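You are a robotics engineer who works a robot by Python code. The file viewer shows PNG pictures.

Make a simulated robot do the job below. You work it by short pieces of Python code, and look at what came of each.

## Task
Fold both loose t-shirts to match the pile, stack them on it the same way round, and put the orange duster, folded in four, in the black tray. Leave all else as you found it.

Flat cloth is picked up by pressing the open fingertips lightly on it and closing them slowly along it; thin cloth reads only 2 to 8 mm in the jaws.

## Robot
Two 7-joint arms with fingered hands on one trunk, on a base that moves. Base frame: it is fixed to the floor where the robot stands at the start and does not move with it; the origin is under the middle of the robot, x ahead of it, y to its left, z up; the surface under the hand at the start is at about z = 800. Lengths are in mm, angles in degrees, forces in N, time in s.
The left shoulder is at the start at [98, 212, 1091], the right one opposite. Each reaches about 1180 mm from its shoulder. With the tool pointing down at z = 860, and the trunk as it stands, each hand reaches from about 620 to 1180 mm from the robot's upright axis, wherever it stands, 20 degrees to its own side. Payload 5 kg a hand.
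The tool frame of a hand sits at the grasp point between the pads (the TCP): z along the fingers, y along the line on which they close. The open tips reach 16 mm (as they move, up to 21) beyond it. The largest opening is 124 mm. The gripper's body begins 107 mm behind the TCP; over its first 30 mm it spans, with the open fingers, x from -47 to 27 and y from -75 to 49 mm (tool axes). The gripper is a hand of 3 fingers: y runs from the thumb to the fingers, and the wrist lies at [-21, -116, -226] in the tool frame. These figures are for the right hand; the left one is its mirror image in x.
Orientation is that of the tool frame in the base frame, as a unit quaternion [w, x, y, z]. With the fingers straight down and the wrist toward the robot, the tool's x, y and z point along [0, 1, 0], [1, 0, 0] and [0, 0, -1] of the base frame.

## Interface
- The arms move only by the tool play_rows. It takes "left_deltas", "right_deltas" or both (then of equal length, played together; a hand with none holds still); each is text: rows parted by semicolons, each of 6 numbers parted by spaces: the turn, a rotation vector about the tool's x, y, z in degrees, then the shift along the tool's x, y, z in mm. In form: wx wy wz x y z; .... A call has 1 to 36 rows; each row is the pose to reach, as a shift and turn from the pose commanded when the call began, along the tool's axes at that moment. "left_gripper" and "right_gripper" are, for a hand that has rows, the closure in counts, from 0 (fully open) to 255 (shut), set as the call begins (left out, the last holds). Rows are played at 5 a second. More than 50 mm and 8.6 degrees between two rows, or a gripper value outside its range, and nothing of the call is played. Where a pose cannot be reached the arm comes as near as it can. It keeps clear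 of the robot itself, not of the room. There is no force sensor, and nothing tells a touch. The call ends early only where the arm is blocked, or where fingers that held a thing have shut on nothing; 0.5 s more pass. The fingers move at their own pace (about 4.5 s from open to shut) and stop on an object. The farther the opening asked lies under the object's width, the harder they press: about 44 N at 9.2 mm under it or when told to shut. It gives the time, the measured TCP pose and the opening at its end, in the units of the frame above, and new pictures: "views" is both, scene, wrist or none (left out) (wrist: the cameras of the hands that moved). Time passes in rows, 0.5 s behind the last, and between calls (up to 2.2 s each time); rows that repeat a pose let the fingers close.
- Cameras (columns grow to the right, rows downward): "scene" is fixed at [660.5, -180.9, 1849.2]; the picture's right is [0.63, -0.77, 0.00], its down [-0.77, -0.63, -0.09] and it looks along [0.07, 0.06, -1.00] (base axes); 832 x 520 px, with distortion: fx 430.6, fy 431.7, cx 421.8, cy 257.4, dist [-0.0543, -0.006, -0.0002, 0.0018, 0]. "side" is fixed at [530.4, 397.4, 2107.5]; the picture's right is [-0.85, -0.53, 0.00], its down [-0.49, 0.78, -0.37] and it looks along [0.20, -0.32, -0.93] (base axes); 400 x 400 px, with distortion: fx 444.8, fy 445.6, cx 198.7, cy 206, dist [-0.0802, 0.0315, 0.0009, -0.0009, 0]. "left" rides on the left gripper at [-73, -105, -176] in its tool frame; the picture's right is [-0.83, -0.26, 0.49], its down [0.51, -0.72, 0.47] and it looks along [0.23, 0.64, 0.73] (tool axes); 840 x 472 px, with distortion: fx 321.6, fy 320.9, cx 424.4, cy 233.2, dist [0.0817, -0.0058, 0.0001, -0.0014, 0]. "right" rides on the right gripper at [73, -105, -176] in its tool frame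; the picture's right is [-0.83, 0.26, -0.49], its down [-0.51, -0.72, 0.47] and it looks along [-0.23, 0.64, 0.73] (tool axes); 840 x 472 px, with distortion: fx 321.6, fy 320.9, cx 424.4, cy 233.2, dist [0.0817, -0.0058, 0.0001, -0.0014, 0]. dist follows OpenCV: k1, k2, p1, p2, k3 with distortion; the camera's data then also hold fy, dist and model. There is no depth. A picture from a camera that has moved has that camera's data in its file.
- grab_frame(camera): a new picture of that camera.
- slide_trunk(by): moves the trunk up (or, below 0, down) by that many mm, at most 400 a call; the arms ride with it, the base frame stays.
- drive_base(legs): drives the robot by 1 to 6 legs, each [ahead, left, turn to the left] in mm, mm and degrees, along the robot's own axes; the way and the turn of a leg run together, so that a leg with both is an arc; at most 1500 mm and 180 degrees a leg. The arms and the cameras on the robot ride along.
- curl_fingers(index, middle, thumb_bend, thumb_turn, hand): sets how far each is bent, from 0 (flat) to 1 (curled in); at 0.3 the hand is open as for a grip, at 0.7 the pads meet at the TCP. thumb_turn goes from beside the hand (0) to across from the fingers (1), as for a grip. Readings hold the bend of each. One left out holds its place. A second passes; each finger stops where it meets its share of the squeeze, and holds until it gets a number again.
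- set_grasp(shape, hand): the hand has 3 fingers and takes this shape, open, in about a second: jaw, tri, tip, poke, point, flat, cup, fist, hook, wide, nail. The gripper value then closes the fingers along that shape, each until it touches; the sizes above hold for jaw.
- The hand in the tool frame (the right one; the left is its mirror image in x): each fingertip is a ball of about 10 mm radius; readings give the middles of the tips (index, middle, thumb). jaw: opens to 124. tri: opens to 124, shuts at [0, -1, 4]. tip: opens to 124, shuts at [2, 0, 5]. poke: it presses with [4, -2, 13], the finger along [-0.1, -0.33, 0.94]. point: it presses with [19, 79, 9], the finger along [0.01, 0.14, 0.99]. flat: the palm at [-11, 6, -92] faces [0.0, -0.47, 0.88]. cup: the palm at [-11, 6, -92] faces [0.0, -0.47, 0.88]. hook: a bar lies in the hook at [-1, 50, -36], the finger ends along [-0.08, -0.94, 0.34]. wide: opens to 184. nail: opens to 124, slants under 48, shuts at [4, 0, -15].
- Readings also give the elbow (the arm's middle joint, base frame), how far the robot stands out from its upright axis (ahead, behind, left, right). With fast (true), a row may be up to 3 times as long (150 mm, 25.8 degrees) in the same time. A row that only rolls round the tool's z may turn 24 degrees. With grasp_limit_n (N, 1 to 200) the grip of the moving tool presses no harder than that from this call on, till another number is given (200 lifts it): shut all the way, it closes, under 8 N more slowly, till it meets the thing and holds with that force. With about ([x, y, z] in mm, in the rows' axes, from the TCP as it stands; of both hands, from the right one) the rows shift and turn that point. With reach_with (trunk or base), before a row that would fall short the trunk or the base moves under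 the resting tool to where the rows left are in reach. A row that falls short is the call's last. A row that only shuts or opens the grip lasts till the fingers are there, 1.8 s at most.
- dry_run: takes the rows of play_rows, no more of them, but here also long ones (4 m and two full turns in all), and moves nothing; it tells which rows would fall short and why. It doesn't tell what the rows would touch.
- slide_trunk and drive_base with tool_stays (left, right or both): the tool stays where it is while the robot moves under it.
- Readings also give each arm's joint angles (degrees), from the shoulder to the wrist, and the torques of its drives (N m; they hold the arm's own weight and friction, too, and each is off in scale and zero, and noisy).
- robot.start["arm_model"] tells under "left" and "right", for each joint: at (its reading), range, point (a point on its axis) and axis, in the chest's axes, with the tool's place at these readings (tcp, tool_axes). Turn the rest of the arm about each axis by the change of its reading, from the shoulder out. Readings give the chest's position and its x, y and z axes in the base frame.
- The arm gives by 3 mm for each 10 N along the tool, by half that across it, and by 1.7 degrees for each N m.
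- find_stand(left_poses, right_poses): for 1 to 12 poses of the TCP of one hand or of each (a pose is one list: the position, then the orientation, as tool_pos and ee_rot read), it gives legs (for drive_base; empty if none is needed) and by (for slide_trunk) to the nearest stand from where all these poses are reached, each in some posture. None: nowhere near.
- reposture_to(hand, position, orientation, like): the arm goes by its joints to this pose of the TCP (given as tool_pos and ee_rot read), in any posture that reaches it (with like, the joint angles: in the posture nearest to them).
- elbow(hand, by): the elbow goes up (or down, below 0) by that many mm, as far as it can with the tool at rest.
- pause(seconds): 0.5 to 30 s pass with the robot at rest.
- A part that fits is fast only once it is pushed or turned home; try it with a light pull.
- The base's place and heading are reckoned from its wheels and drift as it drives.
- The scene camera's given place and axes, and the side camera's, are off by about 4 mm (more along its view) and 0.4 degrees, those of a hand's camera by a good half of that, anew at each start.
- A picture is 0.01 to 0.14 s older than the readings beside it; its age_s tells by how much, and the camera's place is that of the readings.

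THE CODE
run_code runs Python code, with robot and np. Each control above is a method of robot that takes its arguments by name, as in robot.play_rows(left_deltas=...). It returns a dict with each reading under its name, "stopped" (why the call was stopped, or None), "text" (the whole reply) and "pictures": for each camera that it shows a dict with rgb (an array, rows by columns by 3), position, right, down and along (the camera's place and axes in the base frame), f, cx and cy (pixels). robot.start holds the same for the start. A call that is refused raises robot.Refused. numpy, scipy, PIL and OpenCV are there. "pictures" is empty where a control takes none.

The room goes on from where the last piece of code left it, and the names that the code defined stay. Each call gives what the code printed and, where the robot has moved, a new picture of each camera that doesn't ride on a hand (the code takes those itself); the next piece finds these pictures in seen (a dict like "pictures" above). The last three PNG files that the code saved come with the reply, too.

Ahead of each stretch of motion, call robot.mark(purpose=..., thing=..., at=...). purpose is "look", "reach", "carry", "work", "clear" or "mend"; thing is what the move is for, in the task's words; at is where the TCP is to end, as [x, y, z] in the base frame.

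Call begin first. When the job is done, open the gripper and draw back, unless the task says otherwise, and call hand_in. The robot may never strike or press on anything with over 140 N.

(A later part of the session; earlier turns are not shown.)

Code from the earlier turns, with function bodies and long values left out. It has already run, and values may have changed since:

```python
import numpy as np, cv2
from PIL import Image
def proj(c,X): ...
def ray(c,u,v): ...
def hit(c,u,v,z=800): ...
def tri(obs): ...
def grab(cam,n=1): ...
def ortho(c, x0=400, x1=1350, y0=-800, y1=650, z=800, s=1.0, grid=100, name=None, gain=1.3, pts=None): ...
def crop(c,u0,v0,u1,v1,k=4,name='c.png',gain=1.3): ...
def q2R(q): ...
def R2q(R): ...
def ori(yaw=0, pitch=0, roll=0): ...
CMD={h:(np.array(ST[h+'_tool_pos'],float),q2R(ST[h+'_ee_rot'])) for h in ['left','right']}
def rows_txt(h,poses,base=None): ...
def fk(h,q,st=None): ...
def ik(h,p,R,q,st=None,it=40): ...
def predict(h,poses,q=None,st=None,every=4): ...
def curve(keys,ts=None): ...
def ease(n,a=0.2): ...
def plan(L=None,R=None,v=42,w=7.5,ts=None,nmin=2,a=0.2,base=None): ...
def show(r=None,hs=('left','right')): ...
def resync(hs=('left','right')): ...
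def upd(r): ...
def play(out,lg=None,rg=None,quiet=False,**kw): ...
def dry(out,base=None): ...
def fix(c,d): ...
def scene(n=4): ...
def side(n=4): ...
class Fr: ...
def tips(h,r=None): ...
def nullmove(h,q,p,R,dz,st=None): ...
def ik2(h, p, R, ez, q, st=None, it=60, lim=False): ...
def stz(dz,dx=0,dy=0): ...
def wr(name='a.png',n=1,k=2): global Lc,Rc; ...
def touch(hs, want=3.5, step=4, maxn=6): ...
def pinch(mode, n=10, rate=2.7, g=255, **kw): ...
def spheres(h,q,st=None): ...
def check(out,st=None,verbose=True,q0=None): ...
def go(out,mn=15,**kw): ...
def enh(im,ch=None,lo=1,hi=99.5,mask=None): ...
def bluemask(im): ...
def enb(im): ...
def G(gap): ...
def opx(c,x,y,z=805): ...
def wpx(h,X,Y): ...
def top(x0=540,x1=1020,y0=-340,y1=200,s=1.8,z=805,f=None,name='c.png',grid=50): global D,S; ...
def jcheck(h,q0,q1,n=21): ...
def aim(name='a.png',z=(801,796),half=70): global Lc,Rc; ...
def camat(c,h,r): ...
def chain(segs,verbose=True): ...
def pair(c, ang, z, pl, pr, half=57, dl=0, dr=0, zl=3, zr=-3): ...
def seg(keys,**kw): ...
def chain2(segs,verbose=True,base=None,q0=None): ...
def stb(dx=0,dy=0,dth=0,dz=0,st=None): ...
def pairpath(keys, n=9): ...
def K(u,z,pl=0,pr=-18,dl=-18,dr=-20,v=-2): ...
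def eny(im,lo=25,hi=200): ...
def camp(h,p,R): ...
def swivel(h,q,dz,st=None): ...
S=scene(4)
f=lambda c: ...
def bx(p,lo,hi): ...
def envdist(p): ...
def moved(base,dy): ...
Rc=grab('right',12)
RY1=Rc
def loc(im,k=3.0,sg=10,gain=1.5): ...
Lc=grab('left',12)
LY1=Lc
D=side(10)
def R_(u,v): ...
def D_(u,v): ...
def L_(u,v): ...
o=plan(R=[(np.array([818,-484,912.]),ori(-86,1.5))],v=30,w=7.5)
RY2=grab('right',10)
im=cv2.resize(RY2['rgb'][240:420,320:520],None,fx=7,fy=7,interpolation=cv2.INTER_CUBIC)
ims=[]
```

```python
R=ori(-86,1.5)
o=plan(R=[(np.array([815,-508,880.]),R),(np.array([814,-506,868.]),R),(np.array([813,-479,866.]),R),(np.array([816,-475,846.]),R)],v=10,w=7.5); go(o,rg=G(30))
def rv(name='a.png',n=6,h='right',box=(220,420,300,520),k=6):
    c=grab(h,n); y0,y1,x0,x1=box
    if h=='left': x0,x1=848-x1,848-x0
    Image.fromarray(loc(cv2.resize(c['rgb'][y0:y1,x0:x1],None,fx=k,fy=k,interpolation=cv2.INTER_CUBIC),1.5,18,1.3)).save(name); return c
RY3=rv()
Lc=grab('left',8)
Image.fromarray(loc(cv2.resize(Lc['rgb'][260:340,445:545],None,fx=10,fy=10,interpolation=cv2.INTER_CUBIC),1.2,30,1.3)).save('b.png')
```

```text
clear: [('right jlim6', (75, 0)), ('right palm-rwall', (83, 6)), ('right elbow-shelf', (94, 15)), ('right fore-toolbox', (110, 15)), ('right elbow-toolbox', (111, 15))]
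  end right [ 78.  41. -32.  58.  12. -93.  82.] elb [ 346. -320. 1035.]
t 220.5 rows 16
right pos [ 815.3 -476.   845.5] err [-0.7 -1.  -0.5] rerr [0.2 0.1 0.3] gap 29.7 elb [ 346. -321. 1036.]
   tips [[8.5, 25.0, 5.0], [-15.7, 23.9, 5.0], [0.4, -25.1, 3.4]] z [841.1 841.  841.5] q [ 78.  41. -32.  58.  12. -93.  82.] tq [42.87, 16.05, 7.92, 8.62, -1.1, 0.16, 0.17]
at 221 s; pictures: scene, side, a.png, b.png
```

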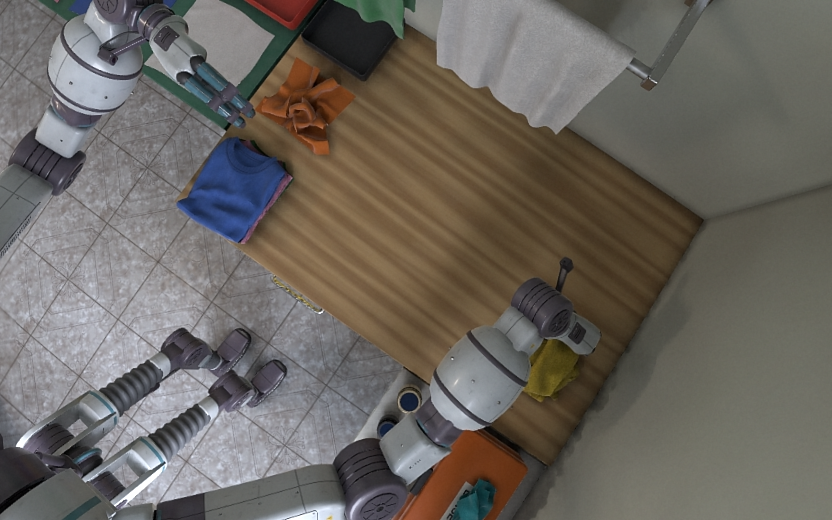

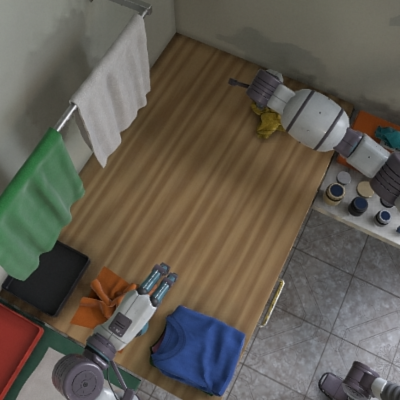

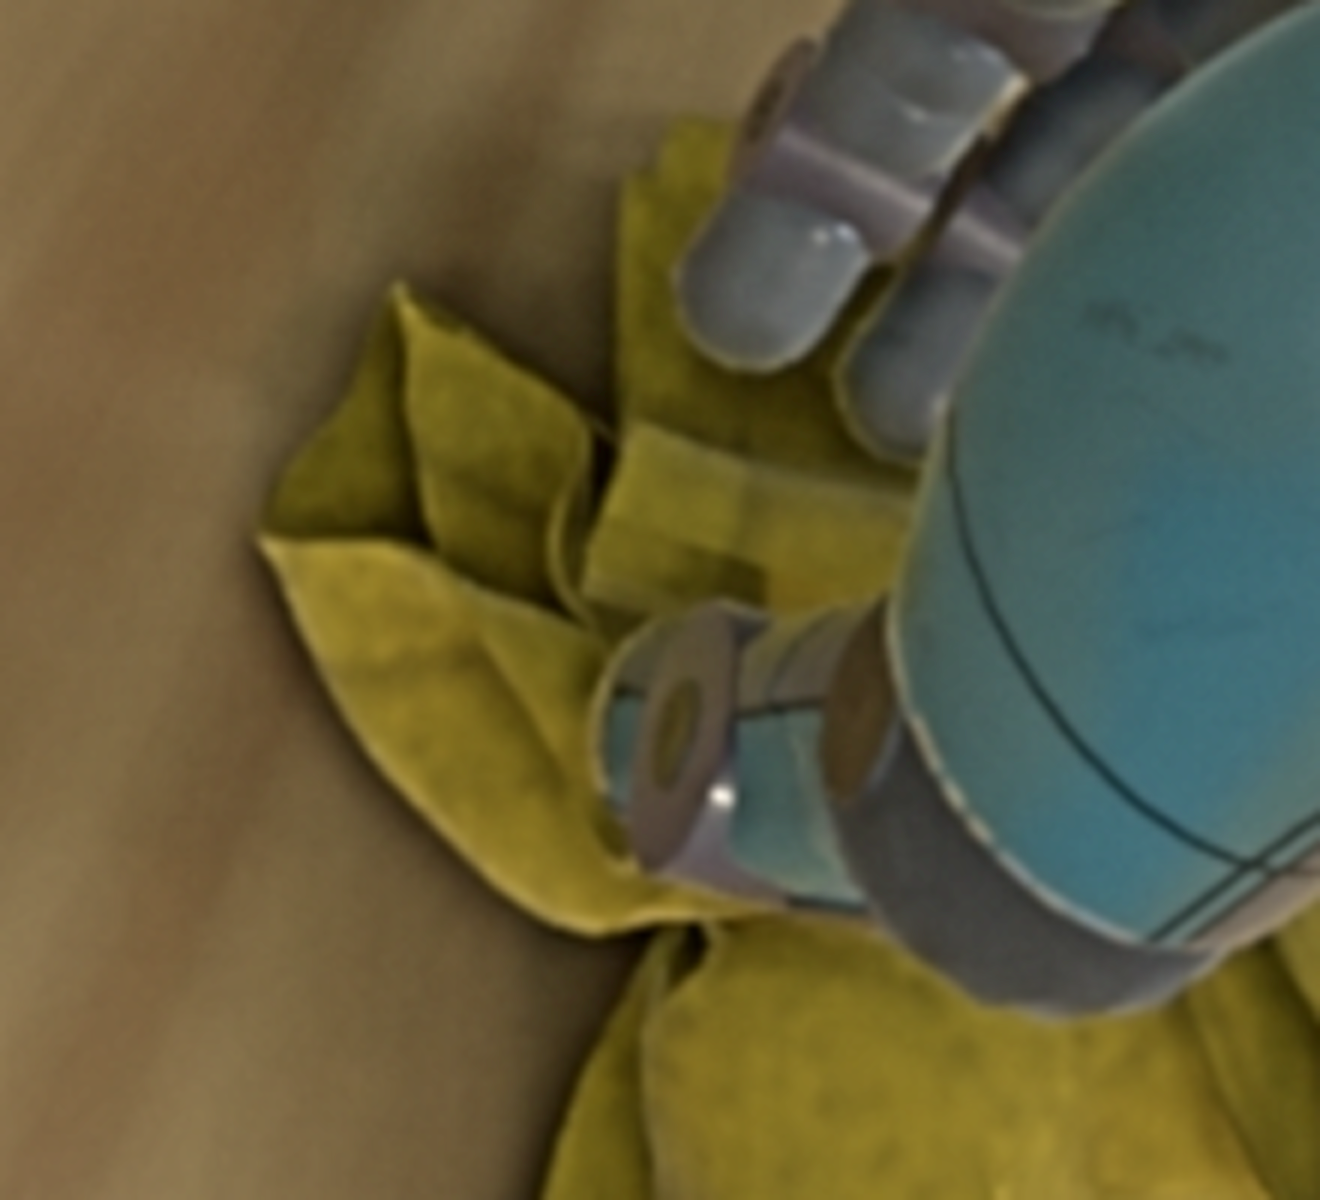

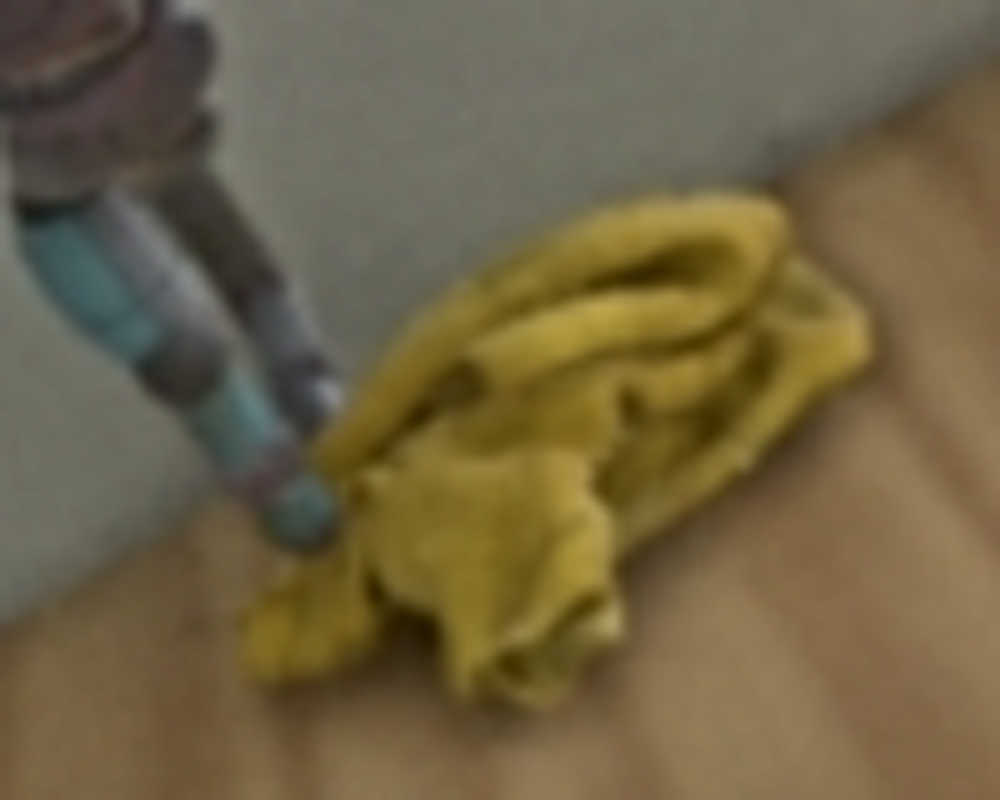

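```python
p,R=CMD['right']
o={'right':[(p+[0,-min(i+1,4)*0.8,0],R) for i in range(7)]}; play(o,rg=255)
robot.mark(purpose='carry',thing='yellow t-shirt',at=[830,-100,1390])
p,R=CMD['right']
o=plan(R=[(p+[-12,8,75],R)],v=22); go(o)
RY4=rv(box=(220,472,260,560),k=4.5)
Lc=grab('left',8)
Image.fromarray(loc(cv2.resize(Lc['rgb'][240:340,435:555],None,fx=9,fy=9,interpolation=cv2.INTER_CUBIC),1.2,30,1.3)).save('b.png')
```

```text
t 224.0 rows 7
right pos [ 815.9 -478.7  845.9] err [-0.1 -0.5 -0.1] rerr [0.2 0.1 0.3] gap 0.0 elb [ 346. -321. 1037.]
   tips [[9.2, 5.0, 6.3], [-17.5, 2.0, 3.7], [0.3, -8.8, 4.4]] z [839.7 842.2 841.3] q [ 79.  41. -32.  57.  12. -92.  82.] tq [42.42, 15.92, 8.45, 8.56, -0.96, 0.18, 0.21]
clear: [('right jlim6', (60, 4)), ('right elbow-shelf', (98, 0)), ('right elbow-toolbox', (110, 0)), ('right palm-rwall', (114, 0)), ('right fore-toolbox', (115, 0))]
  end right [  80.   44.  -31.   65.   13. -100.   80.] elb [ 340. -339. 1056.]
t 225.4 rows 5
right pos [ 803.  -471.1  921.4] err [-1.  -0.9  0.4] rerr [0.2 0.1 0.3] gap 0.0 elb [ 339. -340. 1057.]
   tips [[9.2, 5.0, 6.3], [-16.4, 1.9, 5.2], [0.3, -8.8, 4.4]] z [915.2 916.2 916.8] q [  80.   44.  -31.   65.   14. -100.   80.] tq [42.94, 15.68, 9.47, 7.85, -0.92, 0.1, 0.07]
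at 226 s; pictures: scene, side, a.png, b.png
```

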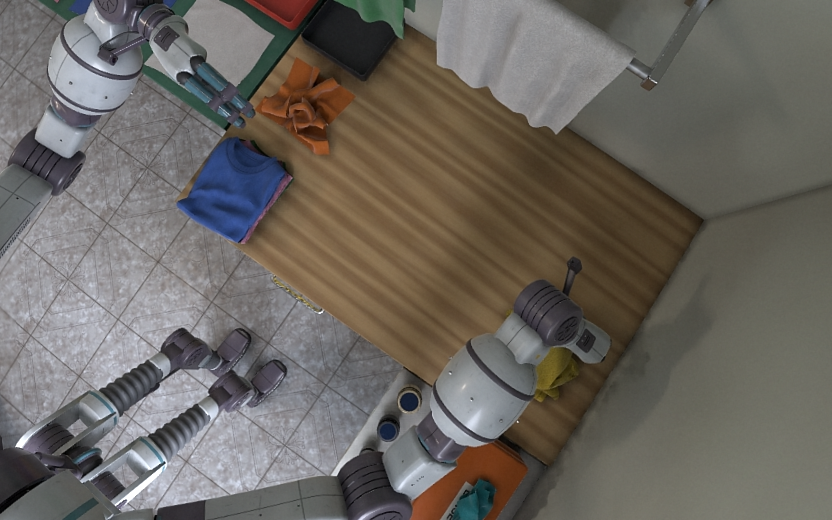

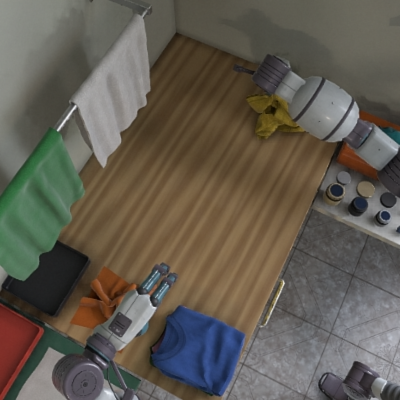

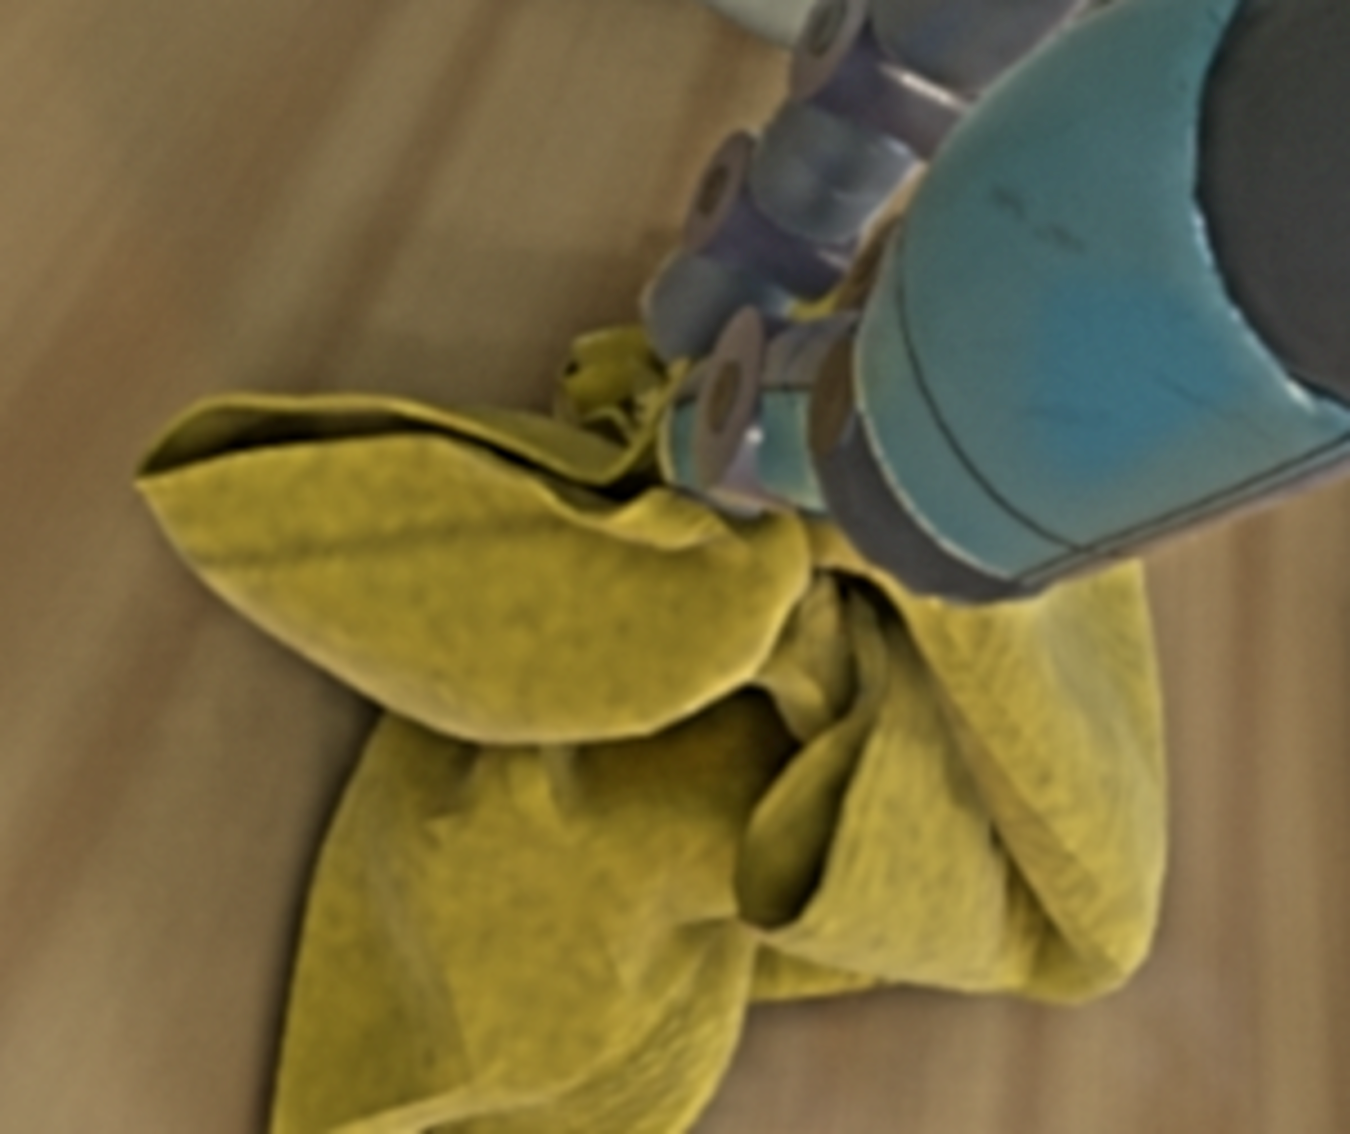

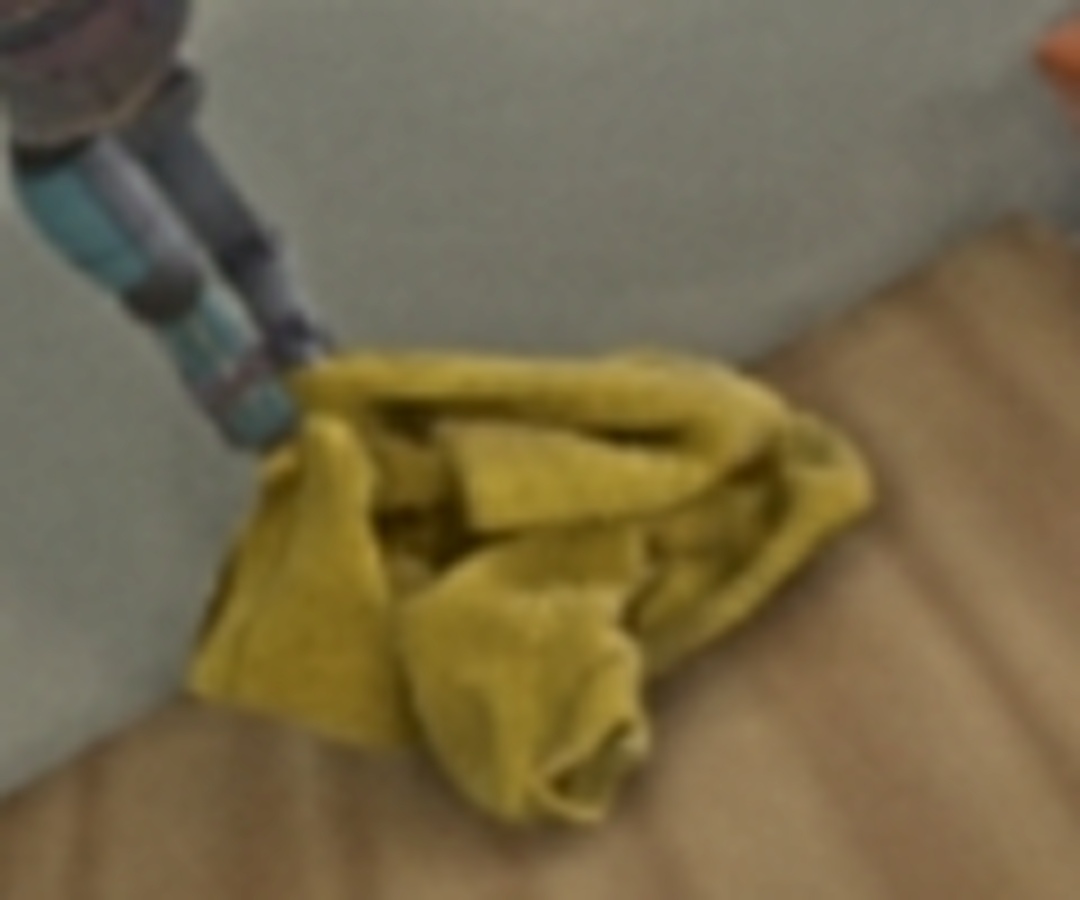

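```python
o=plan(R=[(np.array([795,-400,1080.]),ori(-55,8)),(np.array([800,-220,1290.]),ori(-10,22)),(np.array([810,-60,1400.]),ori(25,35))],v=36,w=7); 
go(o)
def lv(name='b.png',n=8,box=(0,472,200,840),k=2.4,c=None):
    c=c or grab('left',n); y0,y1,x0,x1=box
    Image.fromarray(loc(cv2.resize(c['rgb'][y0:y1,x0:x1],None,fx=k,fy=k,interpolation=cv2.INTER_CUBIC),1.0,18,1.25)).save(name); return c
Lc=lv()
Rc=rv(box=(100,472,200,700),k=3)
```

```text
clear: [('right jlim6', (59, 1)), ('right elbow-rrail', (93, 11)), ('right elbow-red', (105, 8)), ('right elbow-toolbox', (115, 1)), ('right elbow-shelf', (117, 0))]
  end right [ 99.  41. -23.  98.  61. -74.  10.] elb [ 399. -321. 1161.]
t 231.0 rows 22
right pos [ 809.4  -61.  1399.7] err [-0.6 -1.  -0.3] rerr [0.2 0.1 0.2] gap 0.0 elb [ 398. -323. 1162.]
   tips [[8.9, 3.1, 5.5], [-16.1, 3.7, 5.2], [-1.4, -8.7, 3.8]] z [1397.  1397.5 1391.6] q [ 99.  41. -24.  98.  61. -74.  10.] tq [40.82, 5.24, 9.61, 1.82, -0.15, 2.05, 0.08]
at 234 s; pictures: scene, side, b.png, a.png
```

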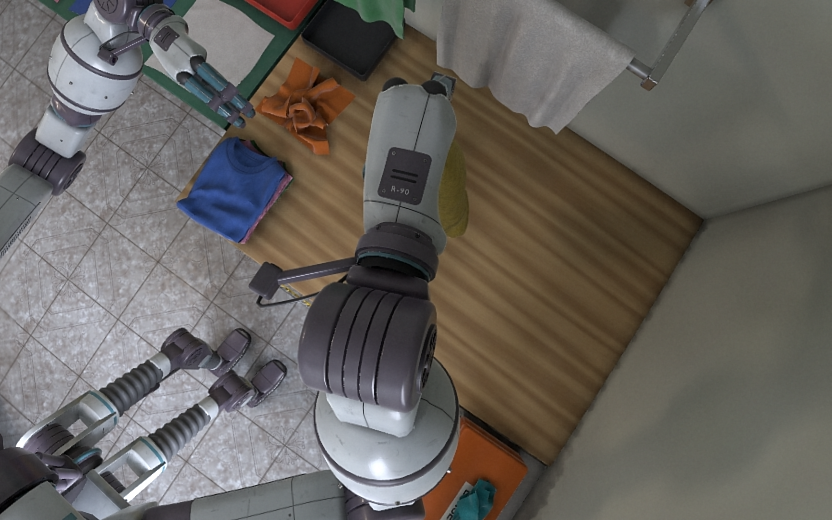

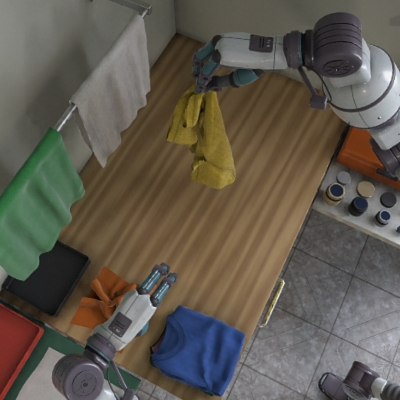

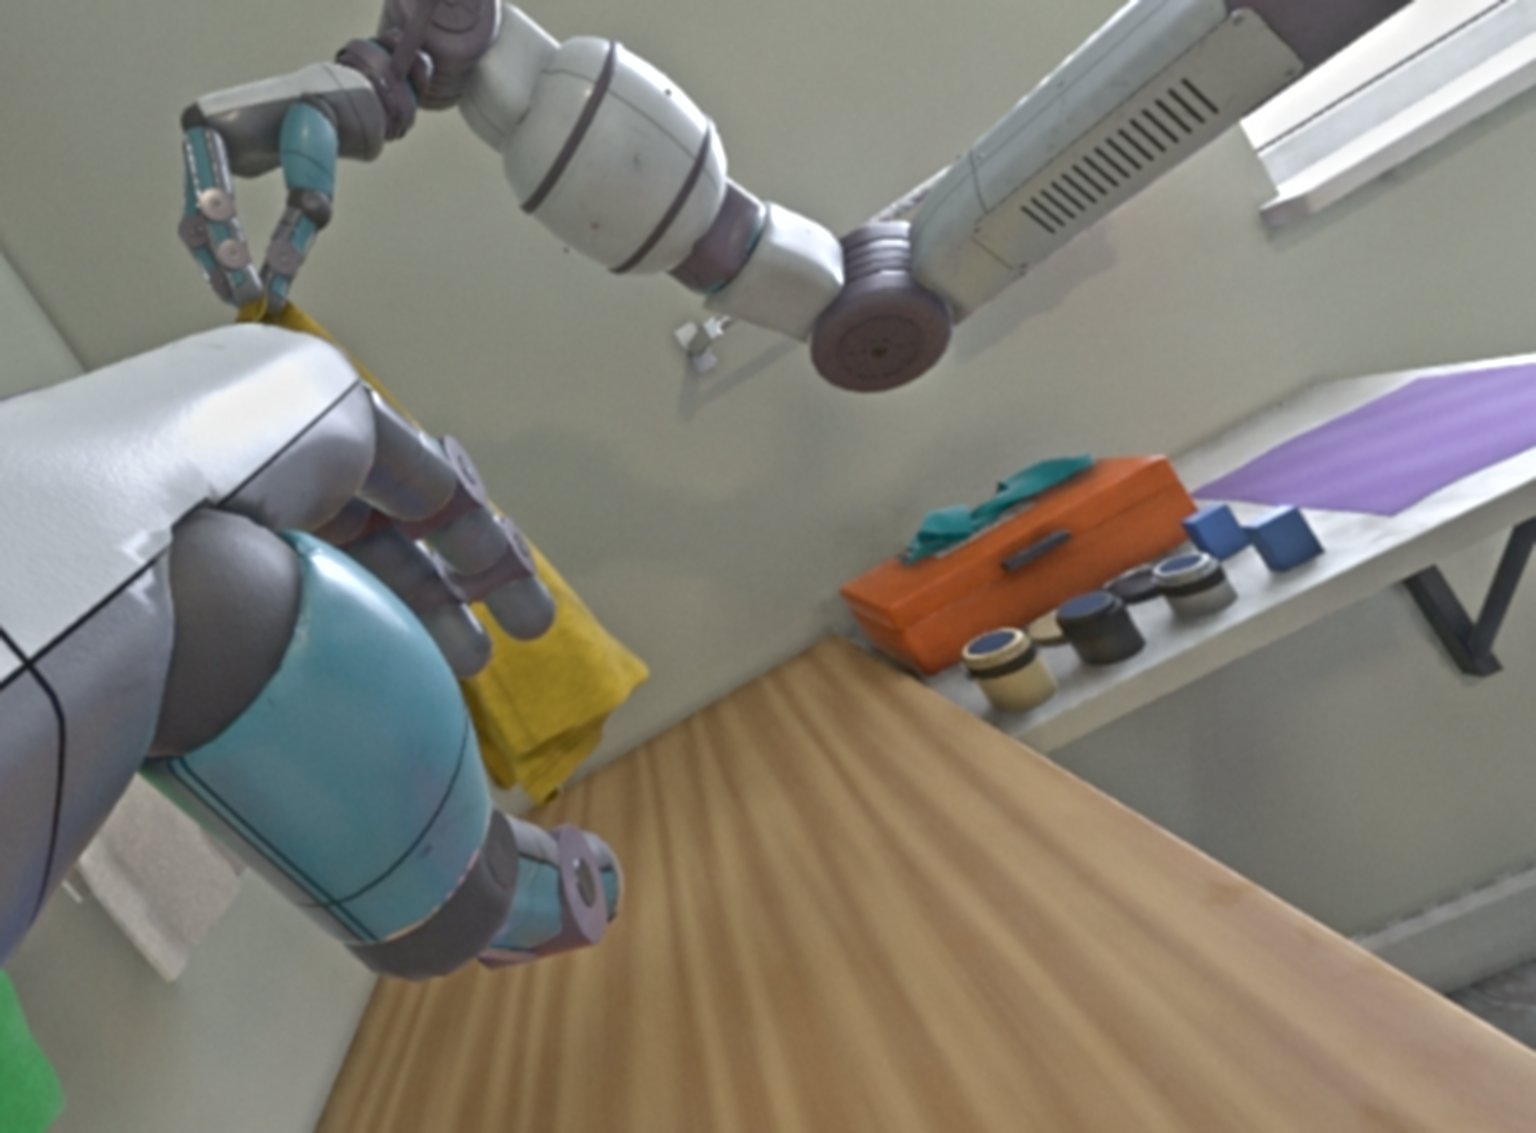

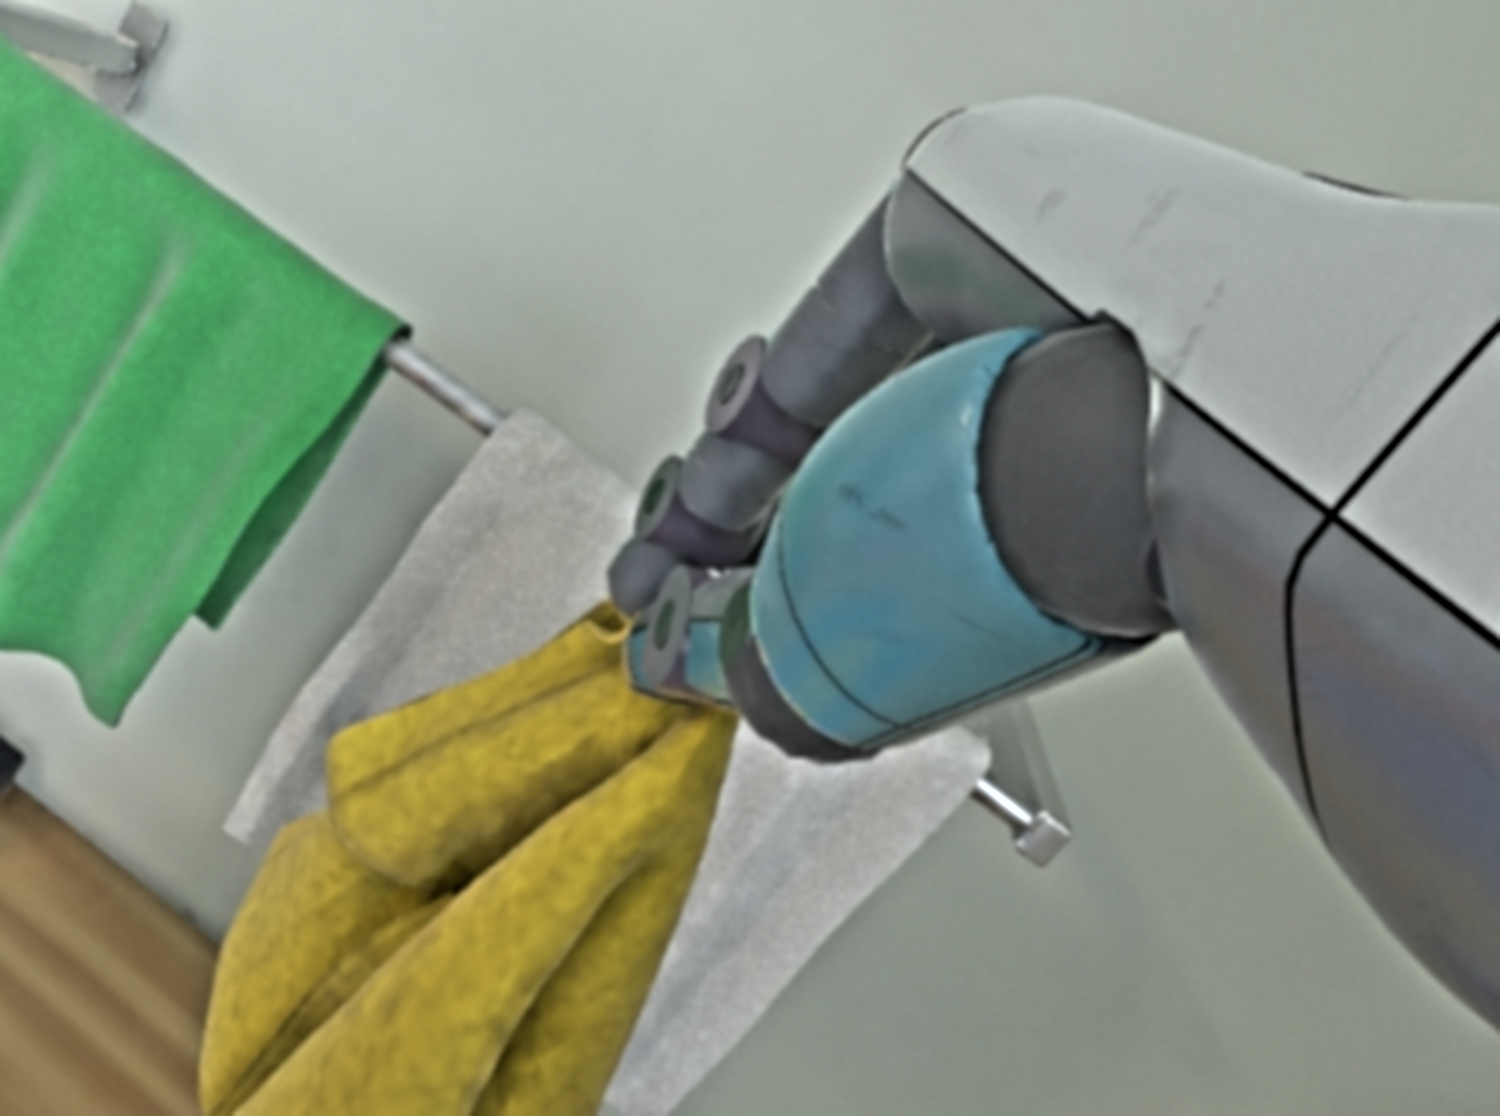

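```python
D=side(12); S=scene(6)
Image.fromarray(loc(cv2.resize(D['rgb'][70:200,150:255],None,fx=9,fy=9,interpolation=cv2.INTER_CUBIC),1.5,24,1.3)).save('a.png')
Rc=rv('b.png',n=10,box=(280,472,220,480),k=5.5)
Lc=lv('c.png',n=10,box=(220,350,370,490),k=8)
```

```text
at 234 s; pictures: a.png, b.png, c.png
```

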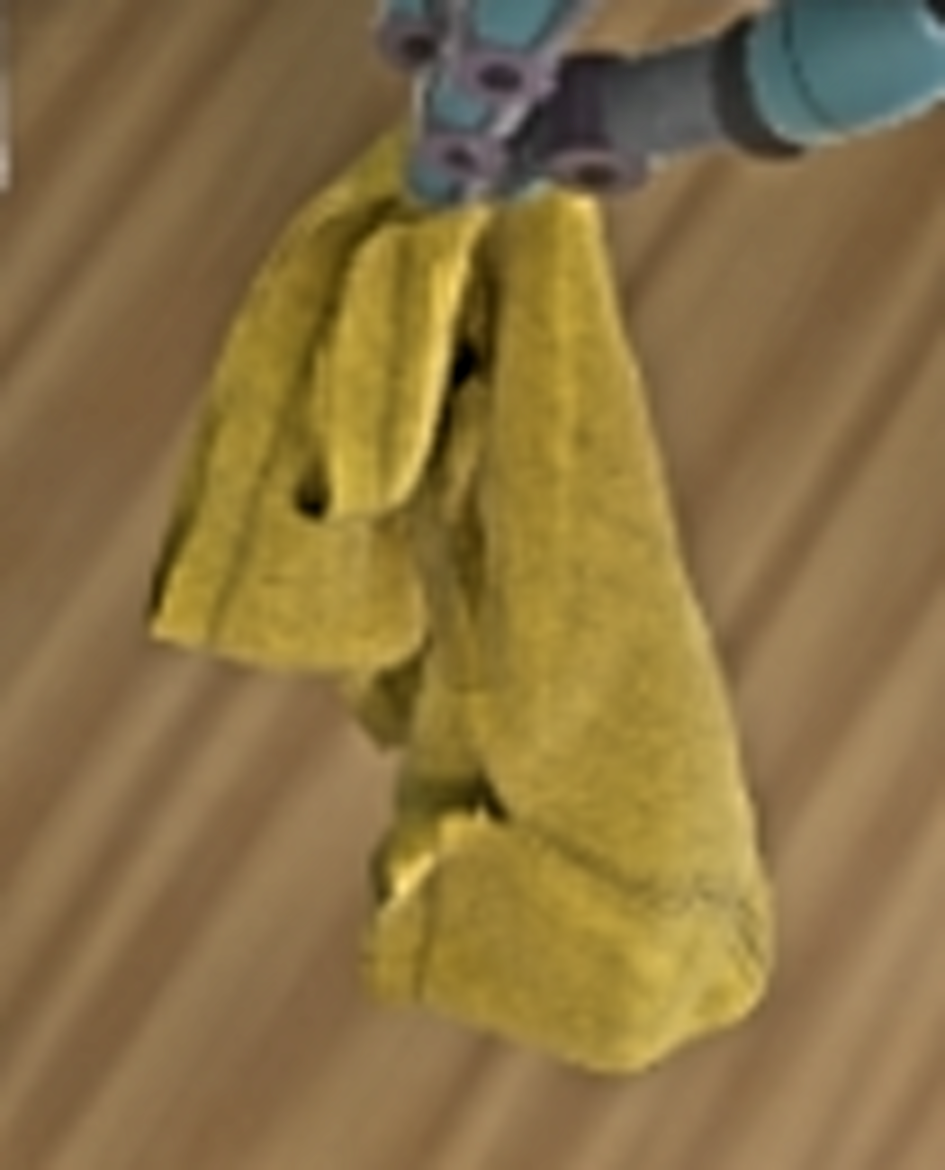

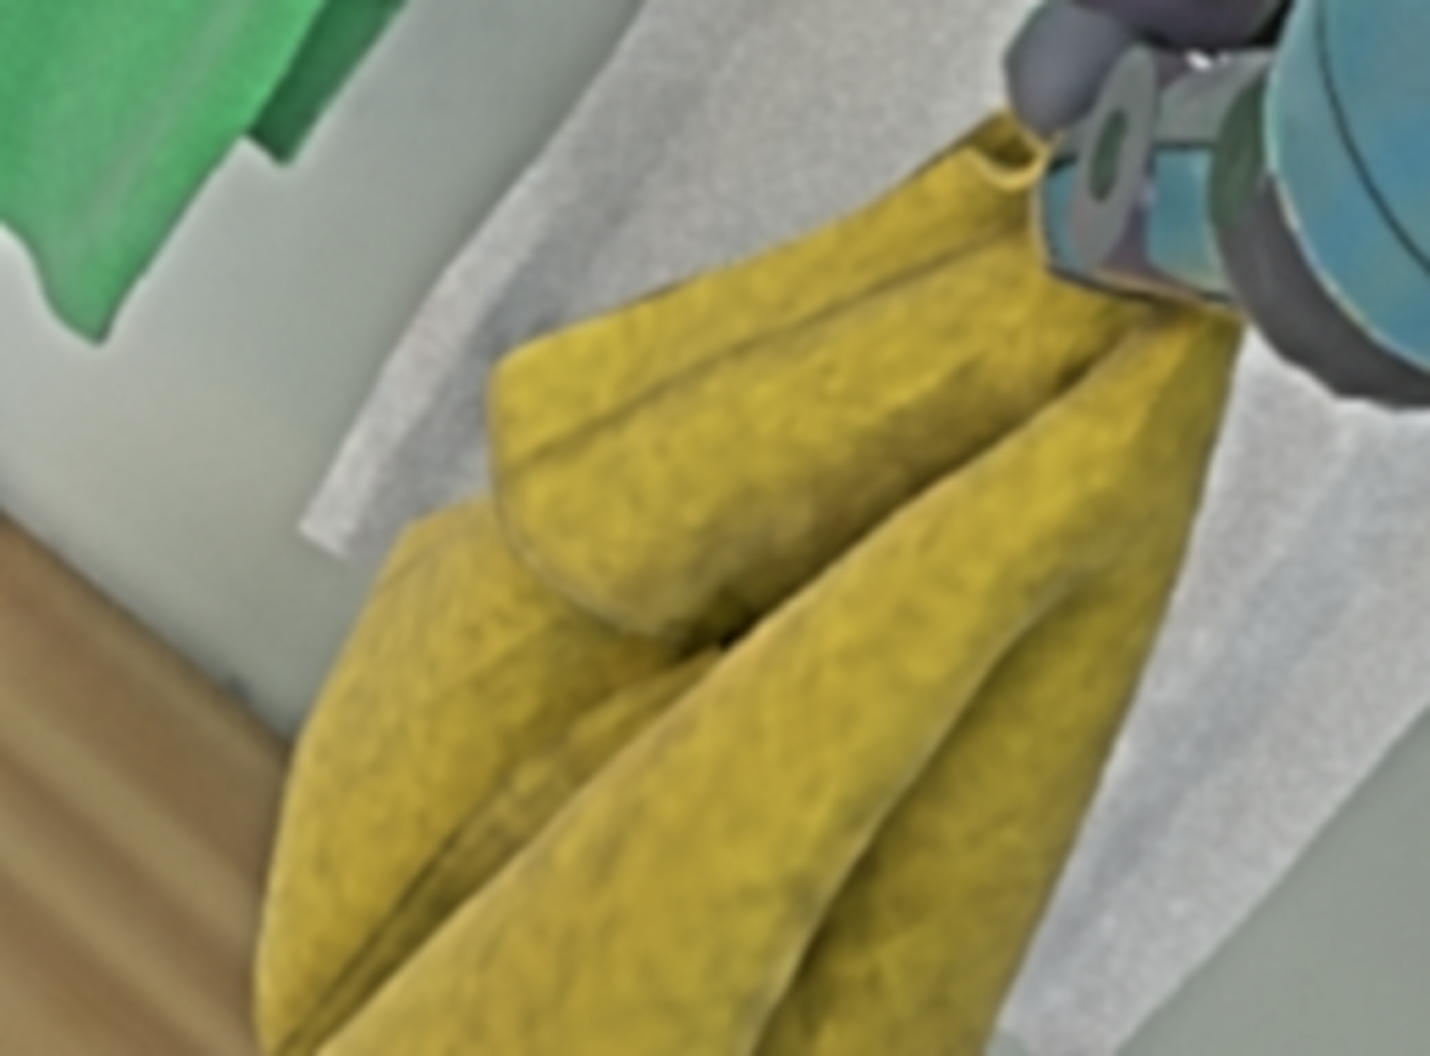

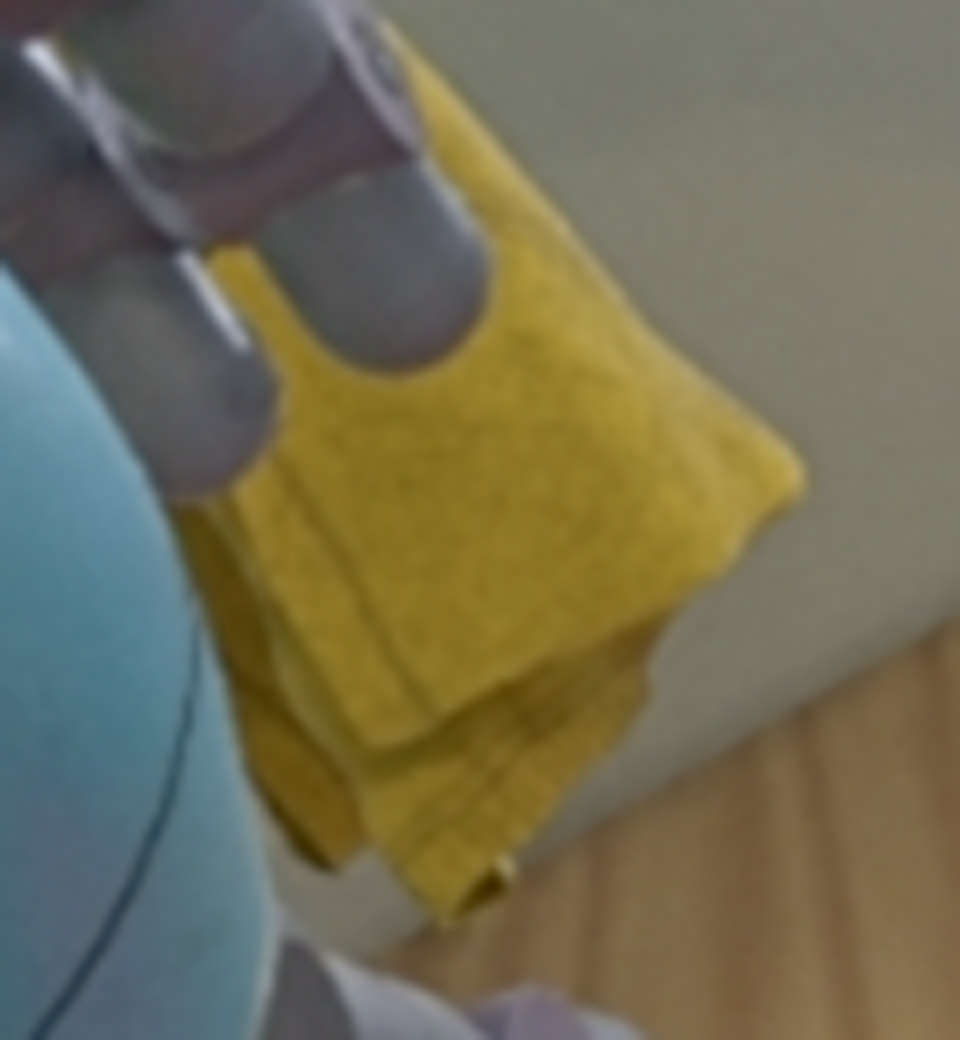

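```python
def R_(u,v): return (Rc,220+(u+.5)/5.5-.5,280+(v+.5)/5.5-.5)
def D_(u,v): return (D,150+(u+.5)/9-.5,70+(v+.5)/9-.5)
def L_(u,v): return (Lc,370+(u+.5)/8-.5,220+(v+.5)/8-.5)
for nm,obs in dict(c1a=[R_(497,365),D_(335,510)],c1b=[R_(497,365),D_(405,500)],c1c=[R_(497,365),D_(315,370)],c1d=[R_(497,365),D_(155,630)],c2=[R_(410,525),D_(155,630)],c2b=[R_(410,525),D_(335,510)],slv=[L_(380,745),D_(372,990)],sh=[L_(805,480),D_(640,1070)],sh2=[L_(805,480),D_(760,990)]).items():
    X,e=tri(obs); print(nm,X.round(),np.round(e,1),'dist from tcp',np.linalg.norm(X-CMD['right'][0]).round())
# epipolar lines in the side picture
im=loc(cv2.resize(D['rgb'][70:200,150:255],None,fx=9,fy=9,interpolation=cv2.INTER_CUBIC),1.5,24,1.3)
for (u,v),col in (((497,365),(255,0,0)),((410,525),(0,0,255)),((640,635),(0,255,0)),((255,980),(255,0,255))):
    c,uu,vv=R_(u,v); d=ray(c,uu,vv)
    for t in range(200,480,20):
        X=c['position']+d*t; q=(proj(D,X)-[150,70]+.5)*9; cv2.circle(im,(int(q[0]),int(q[1])),3,col,-1); cv2.putText(im,str(int(X[2])),(int(q[0])+4,int(q[1])),0,0.4,col,1)
Image.fromarray(im).save('a.png')
Image.fromarray(loc(cv2.resize(S['rgb'][60:260,380:500],None,fx=6,fy=6,interpolation=cv2.INTER_CUBIC),1.5,24,1.3)).save('b.png')
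```

```text
c1a [ 812.  -12. 1314.] [1. 1.] dist from tcp 98.0
c1b [ 796.  -16. 1328.] [0.3 0.3] dist from tcp 86.0
c1c [ 818.  -21. 1326.] [16.9 16.9] dist from tcp 84.0
c1d [ 854.    9. 1269.] [8.2 8.2] dist from tcp 155.0
c2 [8.600e+02 1.000e+00 1.238e+03] [0.3 0.3] dist from tcp 180.0
c2b [ 814.  -18. 1292.] [7.5 7.5] dist from tcp 116.0
slv [ 810.  -18. 1048.] [0.9 0.9] dist from tcp 354.0
sh [ 721.  -38. 1049.] [10.4 10.4] dist from tcp 363.0
sh2 [ 717.  -84. 1036.] [0. 0.] dist from tcp 376.0
at 234 s; pictures: a.png, b.png
```

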